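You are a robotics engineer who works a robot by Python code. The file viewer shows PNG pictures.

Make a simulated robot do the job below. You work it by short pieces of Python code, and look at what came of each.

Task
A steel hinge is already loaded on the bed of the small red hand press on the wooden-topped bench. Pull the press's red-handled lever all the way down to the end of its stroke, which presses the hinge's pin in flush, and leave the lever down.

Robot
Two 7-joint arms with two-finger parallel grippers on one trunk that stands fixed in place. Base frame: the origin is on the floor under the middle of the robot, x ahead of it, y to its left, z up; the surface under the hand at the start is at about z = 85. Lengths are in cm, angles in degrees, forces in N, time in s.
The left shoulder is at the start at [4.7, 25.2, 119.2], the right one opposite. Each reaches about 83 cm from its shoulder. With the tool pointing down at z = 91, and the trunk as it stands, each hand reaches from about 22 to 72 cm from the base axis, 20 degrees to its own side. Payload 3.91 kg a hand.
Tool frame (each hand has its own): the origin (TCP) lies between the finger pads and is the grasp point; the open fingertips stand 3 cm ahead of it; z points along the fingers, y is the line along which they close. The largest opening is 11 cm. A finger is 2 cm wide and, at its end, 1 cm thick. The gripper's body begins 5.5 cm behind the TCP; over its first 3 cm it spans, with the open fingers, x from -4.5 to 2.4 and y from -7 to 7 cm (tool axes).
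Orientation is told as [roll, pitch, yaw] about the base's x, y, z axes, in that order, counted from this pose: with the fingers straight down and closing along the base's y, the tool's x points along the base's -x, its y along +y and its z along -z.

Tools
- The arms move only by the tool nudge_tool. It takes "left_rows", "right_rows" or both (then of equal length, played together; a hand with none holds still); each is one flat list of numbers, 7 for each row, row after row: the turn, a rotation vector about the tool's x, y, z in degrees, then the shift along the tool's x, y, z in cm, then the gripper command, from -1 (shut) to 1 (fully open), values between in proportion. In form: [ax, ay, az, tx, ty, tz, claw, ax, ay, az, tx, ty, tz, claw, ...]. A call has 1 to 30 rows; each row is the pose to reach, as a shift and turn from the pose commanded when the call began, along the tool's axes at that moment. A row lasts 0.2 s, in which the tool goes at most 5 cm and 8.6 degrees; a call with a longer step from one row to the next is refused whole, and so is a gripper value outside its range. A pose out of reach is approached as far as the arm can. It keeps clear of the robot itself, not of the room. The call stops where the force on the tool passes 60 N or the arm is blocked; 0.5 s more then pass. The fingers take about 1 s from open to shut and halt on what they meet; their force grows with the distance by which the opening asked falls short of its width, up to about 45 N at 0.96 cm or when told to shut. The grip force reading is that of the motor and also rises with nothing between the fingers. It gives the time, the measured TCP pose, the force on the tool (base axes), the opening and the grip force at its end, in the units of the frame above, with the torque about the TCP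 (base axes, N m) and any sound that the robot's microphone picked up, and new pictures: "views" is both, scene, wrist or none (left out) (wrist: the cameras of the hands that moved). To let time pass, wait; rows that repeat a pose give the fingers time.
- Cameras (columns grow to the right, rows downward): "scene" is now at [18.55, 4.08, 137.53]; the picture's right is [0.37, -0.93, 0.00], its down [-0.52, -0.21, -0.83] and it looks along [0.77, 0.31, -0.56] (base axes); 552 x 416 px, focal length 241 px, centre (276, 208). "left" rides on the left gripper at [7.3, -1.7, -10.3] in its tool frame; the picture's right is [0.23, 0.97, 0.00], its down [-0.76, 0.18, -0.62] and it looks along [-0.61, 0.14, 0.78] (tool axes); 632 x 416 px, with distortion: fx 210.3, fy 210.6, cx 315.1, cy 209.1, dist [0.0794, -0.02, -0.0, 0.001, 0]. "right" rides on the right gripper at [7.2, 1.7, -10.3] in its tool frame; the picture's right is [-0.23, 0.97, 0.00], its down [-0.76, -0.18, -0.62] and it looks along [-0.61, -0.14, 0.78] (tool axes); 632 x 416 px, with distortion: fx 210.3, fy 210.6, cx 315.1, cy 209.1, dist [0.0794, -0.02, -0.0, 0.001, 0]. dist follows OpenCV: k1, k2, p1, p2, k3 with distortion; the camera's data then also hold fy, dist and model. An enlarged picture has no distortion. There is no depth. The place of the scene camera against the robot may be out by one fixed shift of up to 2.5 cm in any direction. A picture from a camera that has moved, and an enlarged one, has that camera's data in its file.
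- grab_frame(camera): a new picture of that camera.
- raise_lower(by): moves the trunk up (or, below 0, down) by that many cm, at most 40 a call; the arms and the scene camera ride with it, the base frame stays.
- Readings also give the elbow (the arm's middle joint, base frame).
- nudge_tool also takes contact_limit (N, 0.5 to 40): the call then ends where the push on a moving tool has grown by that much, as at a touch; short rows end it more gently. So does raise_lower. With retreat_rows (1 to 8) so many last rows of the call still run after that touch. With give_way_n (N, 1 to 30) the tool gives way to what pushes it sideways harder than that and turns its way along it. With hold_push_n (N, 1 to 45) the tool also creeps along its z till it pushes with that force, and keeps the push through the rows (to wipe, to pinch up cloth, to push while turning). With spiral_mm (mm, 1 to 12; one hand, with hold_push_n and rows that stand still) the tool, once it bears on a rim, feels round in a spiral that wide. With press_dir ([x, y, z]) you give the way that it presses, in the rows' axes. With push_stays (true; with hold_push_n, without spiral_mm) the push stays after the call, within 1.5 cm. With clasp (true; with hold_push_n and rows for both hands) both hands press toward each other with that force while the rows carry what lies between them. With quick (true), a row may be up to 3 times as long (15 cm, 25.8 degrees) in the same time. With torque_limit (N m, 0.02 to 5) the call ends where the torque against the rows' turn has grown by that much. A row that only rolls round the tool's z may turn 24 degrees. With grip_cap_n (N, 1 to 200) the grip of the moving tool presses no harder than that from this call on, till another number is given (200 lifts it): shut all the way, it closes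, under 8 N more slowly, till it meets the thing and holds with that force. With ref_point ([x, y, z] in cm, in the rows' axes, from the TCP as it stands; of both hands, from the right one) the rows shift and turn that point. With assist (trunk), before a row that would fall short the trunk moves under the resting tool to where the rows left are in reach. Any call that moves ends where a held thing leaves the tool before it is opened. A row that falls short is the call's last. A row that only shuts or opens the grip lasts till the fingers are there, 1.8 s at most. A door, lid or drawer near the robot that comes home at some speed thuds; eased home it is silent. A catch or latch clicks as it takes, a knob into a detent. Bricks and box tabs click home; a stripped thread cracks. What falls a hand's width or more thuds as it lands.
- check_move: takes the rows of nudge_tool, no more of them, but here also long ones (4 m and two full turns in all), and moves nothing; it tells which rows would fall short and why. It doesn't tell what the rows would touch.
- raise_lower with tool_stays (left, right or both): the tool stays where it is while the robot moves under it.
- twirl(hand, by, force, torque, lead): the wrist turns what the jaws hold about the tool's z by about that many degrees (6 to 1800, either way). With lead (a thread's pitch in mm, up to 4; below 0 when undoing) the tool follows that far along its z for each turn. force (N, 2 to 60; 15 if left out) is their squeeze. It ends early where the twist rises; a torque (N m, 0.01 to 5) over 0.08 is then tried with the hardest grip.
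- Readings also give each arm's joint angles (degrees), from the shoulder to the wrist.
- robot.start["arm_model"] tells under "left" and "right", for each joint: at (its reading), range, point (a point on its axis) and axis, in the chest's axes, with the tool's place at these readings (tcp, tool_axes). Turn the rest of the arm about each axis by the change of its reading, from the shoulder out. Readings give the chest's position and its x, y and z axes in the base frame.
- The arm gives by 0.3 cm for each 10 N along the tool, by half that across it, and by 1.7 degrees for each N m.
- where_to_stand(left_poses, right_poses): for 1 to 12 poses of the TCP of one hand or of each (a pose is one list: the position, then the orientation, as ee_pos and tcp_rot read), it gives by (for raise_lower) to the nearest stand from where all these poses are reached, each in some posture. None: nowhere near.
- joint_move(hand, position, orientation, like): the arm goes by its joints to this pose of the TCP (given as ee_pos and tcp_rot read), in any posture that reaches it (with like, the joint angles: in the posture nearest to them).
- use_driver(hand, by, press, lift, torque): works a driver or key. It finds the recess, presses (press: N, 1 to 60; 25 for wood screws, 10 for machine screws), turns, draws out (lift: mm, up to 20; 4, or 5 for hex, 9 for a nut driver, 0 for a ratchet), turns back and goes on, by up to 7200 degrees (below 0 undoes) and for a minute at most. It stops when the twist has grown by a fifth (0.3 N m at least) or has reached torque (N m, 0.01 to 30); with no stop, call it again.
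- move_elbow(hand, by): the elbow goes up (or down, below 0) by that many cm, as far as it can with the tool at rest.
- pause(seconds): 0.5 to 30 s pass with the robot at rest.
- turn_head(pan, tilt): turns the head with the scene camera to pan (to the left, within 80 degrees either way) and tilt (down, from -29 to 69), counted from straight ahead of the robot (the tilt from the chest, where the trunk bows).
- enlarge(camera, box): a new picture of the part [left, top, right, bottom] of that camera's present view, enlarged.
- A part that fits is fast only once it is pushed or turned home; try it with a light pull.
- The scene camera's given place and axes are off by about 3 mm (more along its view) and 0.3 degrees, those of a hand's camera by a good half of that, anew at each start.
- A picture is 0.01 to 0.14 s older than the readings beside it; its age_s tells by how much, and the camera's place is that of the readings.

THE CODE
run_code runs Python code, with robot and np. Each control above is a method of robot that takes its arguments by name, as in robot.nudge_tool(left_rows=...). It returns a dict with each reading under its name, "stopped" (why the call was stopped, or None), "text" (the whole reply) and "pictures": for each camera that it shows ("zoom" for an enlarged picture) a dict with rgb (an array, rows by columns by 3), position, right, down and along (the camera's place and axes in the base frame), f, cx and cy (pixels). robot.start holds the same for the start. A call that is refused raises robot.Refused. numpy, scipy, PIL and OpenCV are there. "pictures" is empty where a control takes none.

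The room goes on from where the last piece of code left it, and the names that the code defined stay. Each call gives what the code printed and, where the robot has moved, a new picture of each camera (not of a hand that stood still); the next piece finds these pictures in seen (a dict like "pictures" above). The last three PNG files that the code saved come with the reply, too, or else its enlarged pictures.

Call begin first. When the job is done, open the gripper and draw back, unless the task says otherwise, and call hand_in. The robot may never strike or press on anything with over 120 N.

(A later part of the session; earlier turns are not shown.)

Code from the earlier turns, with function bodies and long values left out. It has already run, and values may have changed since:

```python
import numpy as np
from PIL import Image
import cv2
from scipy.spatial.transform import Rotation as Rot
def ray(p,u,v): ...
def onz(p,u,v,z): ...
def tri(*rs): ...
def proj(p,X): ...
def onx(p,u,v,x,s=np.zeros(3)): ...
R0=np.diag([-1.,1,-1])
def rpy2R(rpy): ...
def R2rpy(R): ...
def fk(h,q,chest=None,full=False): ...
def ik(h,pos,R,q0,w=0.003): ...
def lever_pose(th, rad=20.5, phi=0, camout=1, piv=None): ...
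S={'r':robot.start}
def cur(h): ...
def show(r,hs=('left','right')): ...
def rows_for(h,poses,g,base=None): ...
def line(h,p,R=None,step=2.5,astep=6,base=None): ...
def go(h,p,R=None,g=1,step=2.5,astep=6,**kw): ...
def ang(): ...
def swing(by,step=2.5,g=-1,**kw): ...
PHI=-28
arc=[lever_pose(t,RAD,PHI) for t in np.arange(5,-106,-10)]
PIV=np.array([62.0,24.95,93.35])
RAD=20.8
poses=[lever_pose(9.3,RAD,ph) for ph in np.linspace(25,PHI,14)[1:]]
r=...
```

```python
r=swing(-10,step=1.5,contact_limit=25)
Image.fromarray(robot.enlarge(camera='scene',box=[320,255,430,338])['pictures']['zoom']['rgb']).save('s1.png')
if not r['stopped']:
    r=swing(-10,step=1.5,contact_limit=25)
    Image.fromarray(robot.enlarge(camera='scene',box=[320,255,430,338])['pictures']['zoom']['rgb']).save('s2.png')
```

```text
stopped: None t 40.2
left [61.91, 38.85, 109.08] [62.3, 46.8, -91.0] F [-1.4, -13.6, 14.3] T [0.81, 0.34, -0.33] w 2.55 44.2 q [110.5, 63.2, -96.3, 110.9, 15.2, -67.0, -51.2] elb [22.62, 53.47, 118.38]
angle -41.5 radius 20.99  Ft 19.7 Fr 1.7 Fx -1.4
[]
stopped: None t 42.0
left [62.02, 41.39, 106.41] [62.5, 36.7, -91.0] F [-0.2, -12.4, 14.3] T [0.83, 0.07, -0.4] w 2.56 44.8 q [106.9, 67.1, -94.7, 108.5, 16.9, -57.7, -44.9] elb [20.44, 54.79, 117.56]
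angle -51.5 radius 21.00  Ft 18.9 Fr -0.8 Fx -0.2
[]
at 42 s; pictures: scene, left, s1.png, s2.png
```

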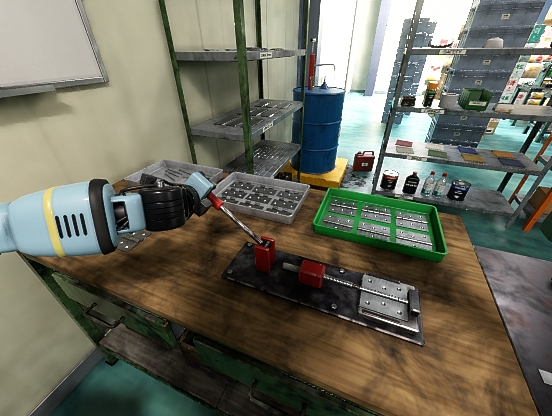

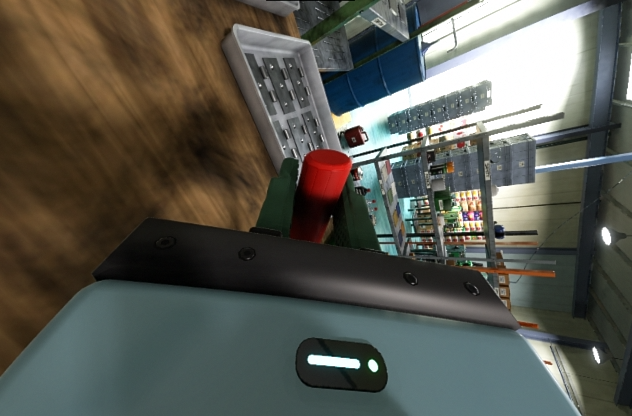

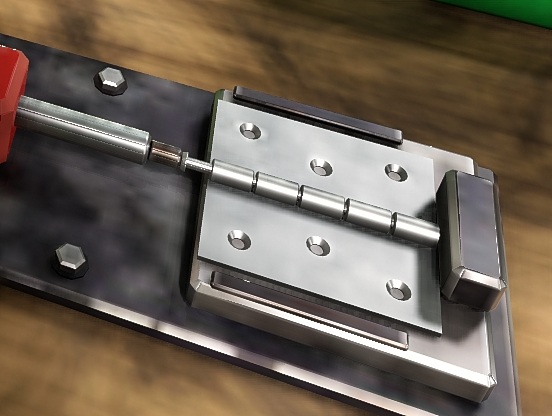

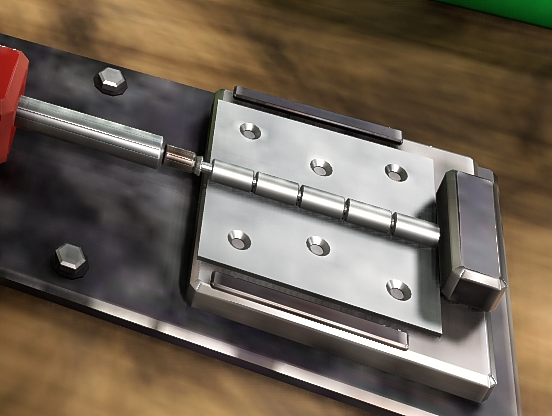

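```python
r=swing(-14,step=1,contact_limit=18)
print(r['text'][-400:])
Image.fromarray(robot.enlarge(camera='scene',box=[325,262,395,315])['pictures']['zoom']['rgb']).save('s1.png')
```

```text
stopped: stopped in row 13 (left hand): the force on the tool changed by as much as was asked; the commanded pose now lies on the row's line, as far along as the tool got t 45.0
left [62.13, 42.86, 104.12] [64.0, 27.7, -91.7] F [-4.8, -3.1, 5.7] T [0.48, -0.05, -0.17] w 2.63 44.8 q [102.8, 69.8, -92.7, 106.1, 17.1, -47.8, -38.8] elb [18.92, 55.46, 116.62]
angle -59.0 radius 20.90  Ft 6.5 Fr 0.3 Fx -4.8
[]
rn about the tool's z of: [160.0, -330.0]
trunk travel left (down, up): [-44.8, 6.6]
chest position: [2.92, -0.26, 119.61]
chest axes: [[0.9339, 0.0006, -0.3575], [0.0, 1.0, 0.0015], [0.3575, -0.0014, 0.9339]]
head pan, tilt: [21.9, 34.1]
stopped in row 13 (left hand): the force on the tool changed by as much as was asked; the commanded pose now lies on the row's line, as far along as the tool got
at 45 s; pictures: scene, left, s1.png
```

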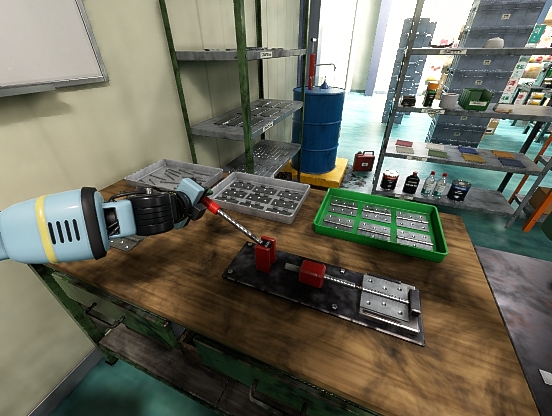

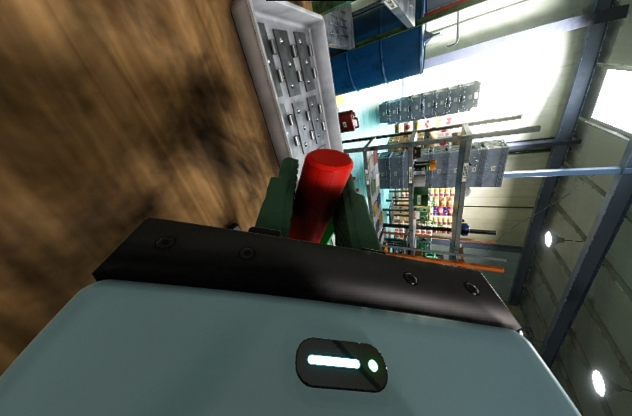

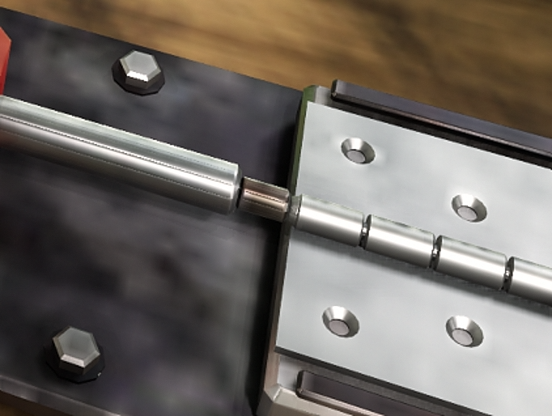

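```python
def shot(name):
    z=robot.enlarge(camera='scene',box=[325,262,395,315])['pictures']['zoom'];Image.fromarray(z['rgb']).save(name);return z
def Ft():
    a,_=ang();t_=np.radians(a);return np.array(S['r']['left_wrist_force'])@[0,-np.cos(t_),-np.sin(t_)]
def push(by):
    # move the TCP along the arc, with no extra roll
    p0,Rc=cur('left');Q=Rot.from_rotvec([np.radians(by),0,0]).as_matrix();p=PIV+Q@(p0-PIV)
    r=robot.nudge_tool(left_rows=rows_for('left',[((p0+p)/2,Rc),(p,Rc),(p,Rc),(p,Rc)],-1));S['r']=r
    print(r['stopped'],r['left_ee_pos'],r['left_tcp_rot'],r['left_wrist_force'],r['left_wrist_torque'],r['left_gripper_width'],'ang %.2f Ft %.1f'%(ang()[0],Ft()),[k for k in r if 'sound' in k])
    return r
for i in range(8):
    r=push(-0.7)
    if r['stopped'] or Ft()>40: break
z=shot('s1.png')
```

```text
None [62.14, 42.88, 104.1] [64.0, 28.0, -91.9] [-3.8, -8.5, 9.3] [0.71, 0.4, -0.31] 2.62 ang -59.06 Ft 12.3 []
None [62.15, 42.89, 104.07] [64.1, 28.0, -91.9] [-2.0, -7.9, 14.2] [0.72, -0.14, -0.17] 2.6 ang -59.14 Ft 16.2 []
None [61.89, 42.9, 104.22] [64.3, 28.1, -92.1] [-4.1, -9.9, 18.7] [0.7, -0.11, -0.2] 2.6 ang -58.80 Ft 21.1 []
None [61.9, 42.9, 104.21] [64.3, 28.1, -92.0] [-1.5, -10.2, 19.8] [0.69, 0.01, -0.22] 2.6 ang -58.83 Ft 22.2 []
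None [61.9, 42.92, 104.18] [64.6, 28.1, -92.0] [-2.8, -10.8, 23.9] [0.72, -0.15, -0.21] 2.59 ang -58.92 Ft 26.0 []
None [61.91, 42.93, 104.17] [64.9, 28.2, -91.9] [-3.5, -11.5, 26.5] [0.72, 0.26, -0.33] 2.59 ang -58.96 Ft 28.6 []
None [62.13, 43.02, 104.08] [65.1, 28.1, -92.0] [-0.9, -15.1, 29.1] [0.78, 0.39, -0.39] 2.59 ang -59.30 Ft 32.7 []
None [62.13, 43.03, 104.06] [65.3, 28.2, -91.9] [-2.7, -15.5, 31.0] [0.77, 0.11, -0.31] 2.59 ang -59.36 Ft 34.6 []
at 52 s; pictures: scene, s1.png
```

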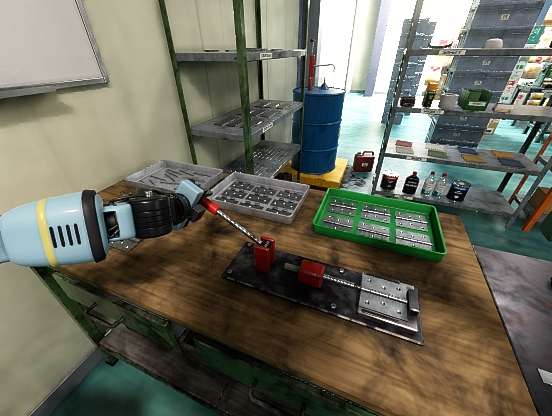

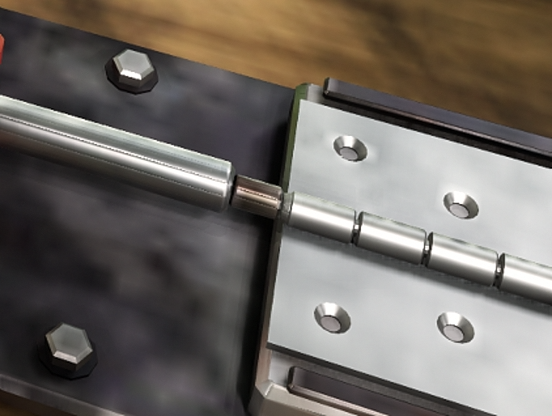

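```python
for i in range(6):
    r=push(-0.7)
    if r['stopped'] or Ft()>44: break
z=shot('s1.png')
for i in range(8):
    r=push(1.0)
    if r['stopped'] or Ft()<10: break
print(robot.check_move(right_rows=rows_for('right',line('right',[62,-4,115],R0)+[(np.array([65,-3,98.]),R0)],1))['text'])
```

```text
None [62.14, 43.04, 104.04] [65.5, 28.0, -91.8] [-2.5, -17.0, 34.5] [0.74, 0.34, -0.35] 2.59 ang -59.42 Ft 38.4 []
None [62.09, 42.95, 103.91] [65.7, 28.1, -91.7] [-1.1, -19.2, 39.6] [0.74, 0.26, -0.26] 2.59 ang -59.60 Ft 43.9 []
None [62.1, 42.96, 103.89] [65.9, 28.2, -91.8] [0.2, -20.1, 41.8] [0.73, 0.23, -0.26] 2.59 ang -59.66 Ft 46.2 []
None [62.1, 42.95, 103.91] [65.9, 28.3, -91.7] [-2.2, -18.3, 37.3] [0.79, 0.17, -0.32] 2.59 ang -59.60 Ft 41.4 []
None [62.11, 42.94, 103.92] [65.8, 28.3, -91.7] [-3.8, -15.2, 31.6] [0.93, -0.28, -0.21] 2.59 ang -59.56 Ft 34.9 []
None [62.11, 42.92, 103.94] [65.5, 28.4, -91.6] [-1.8, -15.0, 27.1] [0.9, 0.22, -0.37] 2.59 ang -59.49 Ft 31.0 []
None [62.12, 42.91, 103.96] [65.4, 28.4, -91.6] [-2.0, -14.0, 22.6] [0.88, 0.25, -0.4] 2.59 ang -59.43 Ft 26.6 []
None [62.06, 43.05, 104.04] [65.2, 28.5, -91.6] [-2.3, -9.9, 16.9] [0.93, -0.1, -0.28] 2.59 ang -59.43 Ft 19.6 []
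None [62.07, 43.03, 104.06] [64.7, 28.6, -91.7] [-1.0, -8.9, 14.1] [0.94, 0.32, -0.38] 2.59 ang -59.36 Ft 16.7 []
None [62.07, 43.02, 104.08] [64.5, 28.5, -91.7] [-2.4, -5.6, 11.3] [1.0, -0.14, -0.29] 2.59 ang -59.30 Ft 12.6 []
None [62.11, 42.87, 104.13] [64.2, 28.4, -91.7] [-2.1, -2.5, 7.2] [0.98, 0.38, -0.43] 2.59 ang -58.97 Ft 7.5 []
every row is in reach
at 62 s; pictures: scene, right, s1.png
```

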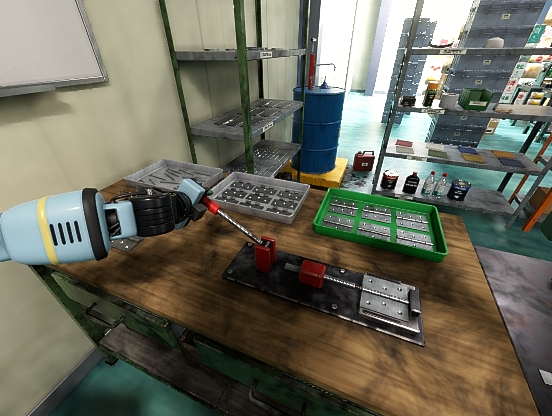

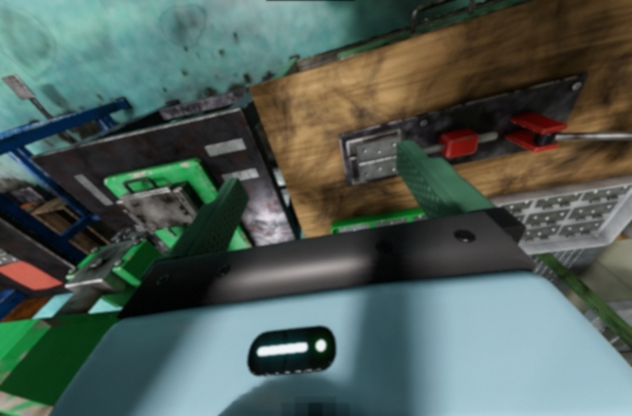

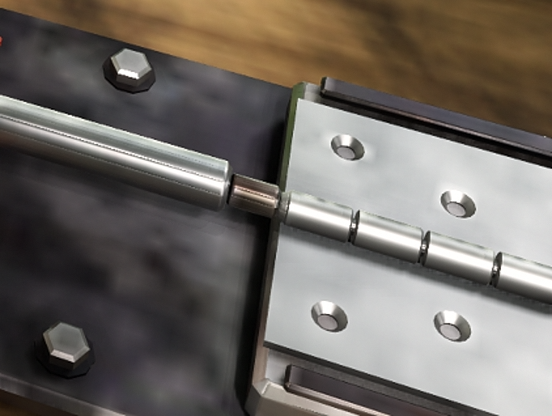

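```python
r=robot.nudge_tool(left_rows=[0,0,0,0,0,0,-0.4]+[0,0,0,0,0,0,0.0]+[0,0,0,0,0,0,0.4]*2);S['r']=r;show(r,('left',))
A0=robot.enlarge(camera='scene',box=[180,170,330,283])['pictures']['zoom'];Image.fromarray(A0['rgb']).save('a0.png')
p,Rc=cur('left')
r=go('left',p-10*Rc[:,2],Rc,g=0.4,step=1.5,contact_limit=8)
r=go('right',[62,-4,115],R0)
r=go('right',[65,-3,99],R0,step=2,contact_limit=8)
pic=robot.grab_frame(camera='right')['pictures']['right']
u,v=proj(pic,[62,-1,88.5]);print(u,v)
P1=robot.enlarge(camera='right',box=[int(u-55),max(0,int(v-36)),int(u+55),max(0,int(v-36))+72])['pictures']['zoom'];Image.fromarray(P1['rgb']).save('p1.png')
```

```text
stopped: None t 63.6
left [62.22, 42.87, 104.14] [64.0, 29.4, -92.0] F [0.8, -0.1, -0.8] T [-0.02, 0.02, 0.01] w 3.34 0.2 q [101.8, 69.7, -91.7, 106.4, 16.1, -48.5, -40.3] elb [19.17, 55.36, 116.59]
stopped: None t 68.0
left [53.17, 41.41, 107.88] [64.0, 29.4, -92.0] F [-0.4, -0.5, 0.4] T [-0.02, -0.01, -0.01] w 7.75 0.0 q [102.4, 81.8, -88.5, 127.4, 18.3, -57.8, -40.9] elb [12.23, 57.58, 117.73]
stopped: None t 70.7
right [61.79, -3.97, 115.05] [0.0, 0.1, -0.1] F [-0.1, -0.1, 0.3] T [0.0, -0.03, 0.01] w 11.01 0.0 q [128.1, -2.5, -96.9, 36.3, -73.7, 99.3, -140.9] elb [36.73, -20.82, 128.36]
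stopped: None t 77.6
right [65.15, -3.08, 98.94] [0.0, 0.0, -0.1] F [0.8, 0.9, -0.4] T [0.01, 0.0, 0.01] w 11.01 0.1 q [111.8, -12.0, -100.7, 17.2, -79.4, 87.5, -151.1] elb [36.66, -15.63, 118.72]
330.969339518819 95.179215649958
at 78 s; pictures: scene, right, left, a0.png, p1.png
```

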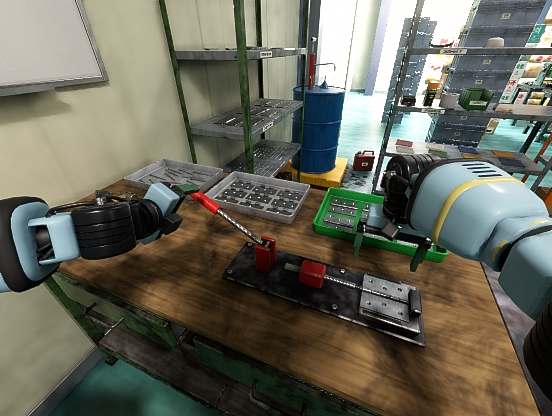

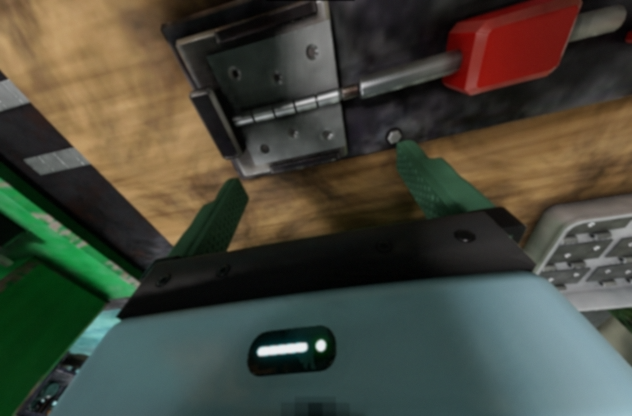

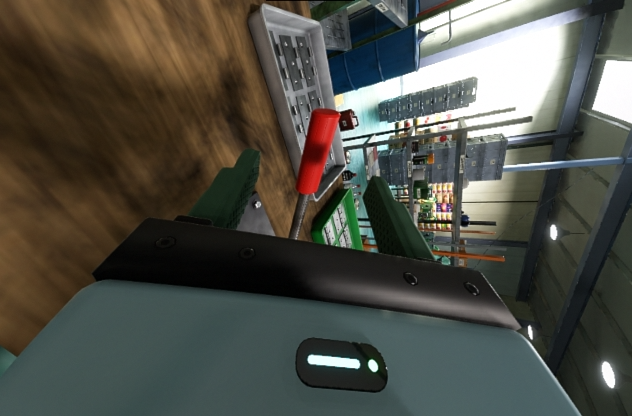

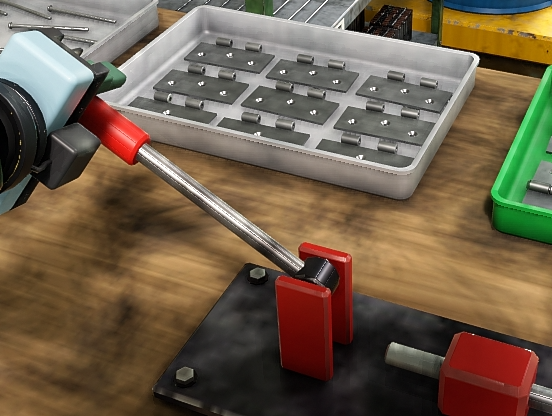

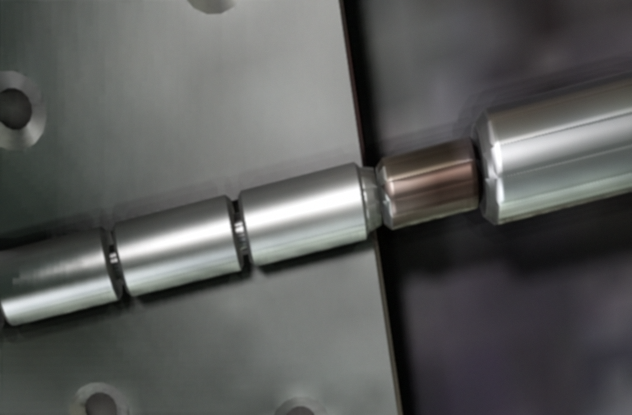

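```python
def lever_angle(name):
    pic=robot.grab_frame(camera='left')['pictures']['left'];im=pic['rgb'].astype(int)
    m=(im[...,0]>80)&(im[...,0]>2.5*im[...,1])&(im[...,0]>2.5*im[...,2])
    n,lab,st,cen=cv2.connectedComponentsWithStats(m.astype(np.uint8))
    uv=proj(pic,lever_pose(-60,19.7)[0]);k=1+np.argmin([np.linalg.norm(c-uv)+(1000 if s[4]<100 else 0) for c,s in zip(cen[1:],st[1:])])
    X=onx(pic,*cen[k],62.0);d=X-PIV;print(name,X,'angle',np.degrees(np.arctan2(-d[1],d[2])))
lever_angle('after release')
r=go('right',[58,-6,116],R0)
r=go('right',[45,-17,124],R0)
r=robot.pause(seconds=5);S['r']=r
lever_angle('after wait')
p,Rc=cur('left')
r=go('left',p+np.array([-3,5,8]),Rc,g=1)
Image.fromarray(robot.enlarge(camera='scene',box=[170,160,440,363])['pictures']['zoom']['rgb']).save('f1.png')
z=shot('f2.png')
```

```text
after release [ 62.    42.17 104.25] angle -57.6643289458982
stopped: None t 79.7
right [57.96, -6.05, 116.15] [-0.1, -0.2, 0.0] F [0.8, -0.9, 1.1] T [-0.01, 0.05, 0.02] w 11.01 0.0 q [130.4, 9.0, -95.7, 58.7, -72.1, 97.8, -130.0] elb [36.13, -27.48, 130.16]
stopped: None t 81.7
right [45.02, -17.08, 124.0] [0.0, 0.1, -0.1] F [0.7, -0.3, -0.4] T [0.01, 0.0, 0.02] w 11.01 0.0 q [143.1, 35.4, -91.6, 95.3, -61.9, 104.0, -116.8] elb [29.53, -42.23, 134.12]
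after wait [ 62.    42.16 104.25] angle -57.6527779317216
stopped: None t 87.9
left [50.26, 46.53, 115.61] [64.0, 29.5, -92.1] F [0.2, -1.1, -0.2] T [0.0, -0.03, 0.01] w 11.0 0.0 q [108.9, 92.2, -79.8, 127.9, 38.3, -54.5, -58.2] elb [6.44, 58.87, 119.15]
at 88 s; pictures: scene, right, left, f1.png, f2.png
```

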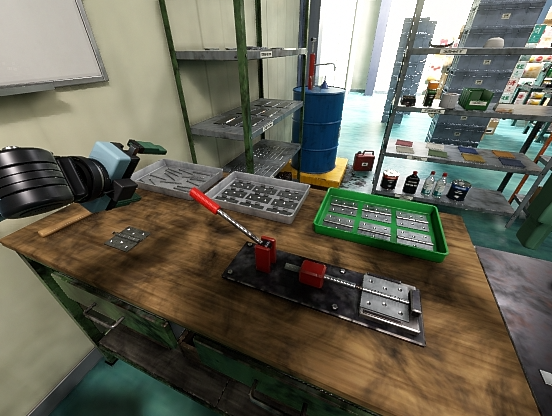

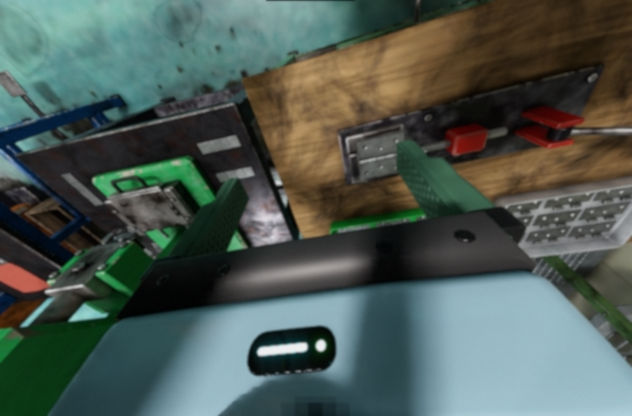

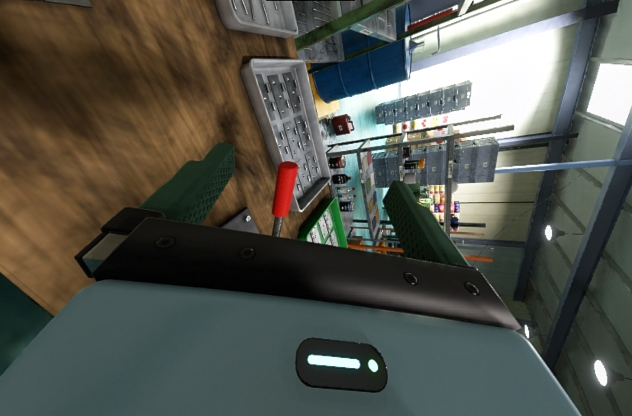

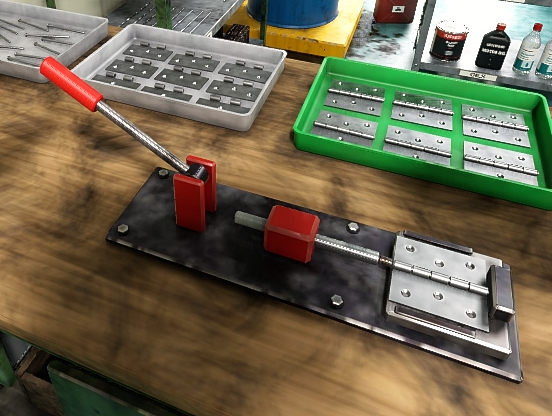

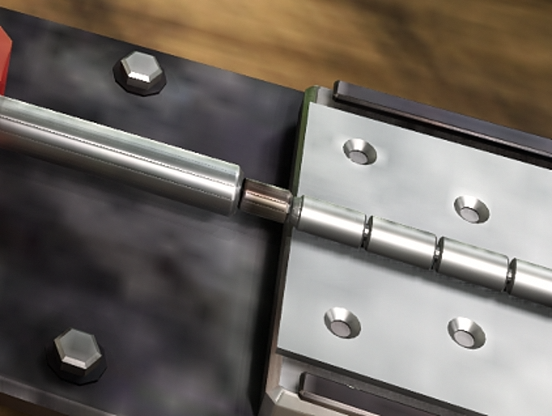

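```python
a=np.array(Image.open('s1.png').convert('L')).astype(np.float32);b=np.array(Image.open('f2.png').convert('L')).astype(np.float32)
def match(box):
    l,t,r_,bt=box;res=cv2.matchTemplate(b[t-20:bt+20,l-20:r_+25],a[t:bt,l:r_],cv2.TM_CCOEFF_NORMED)
    y,x=np.unravel_index(res.argmax(),res.shape)
    dx=0.5*(res[y,x-1]-res[y,x+1])/(res[y,x-1]-2*res[y,x]+res[y,x+1]);return round(float(x-20+dx),2),y-20,round(float(res.max()),2)
print('ram shoulder',match((205,165,255,205)),'knuckle gap',match((335,205,375,245)),'pin head',match((272,192,300,225)))
```

```text
ram shoulder (11.43, np.int64(5), 0.98) knuckle gap (13.03, np.int64(6), 0.99) pin head (12.27, np.int64(5), 0.97)
at 88 s; pictures: none, as the robot has not moved
```

Request:
hand_in()

```text
Handed in.
```

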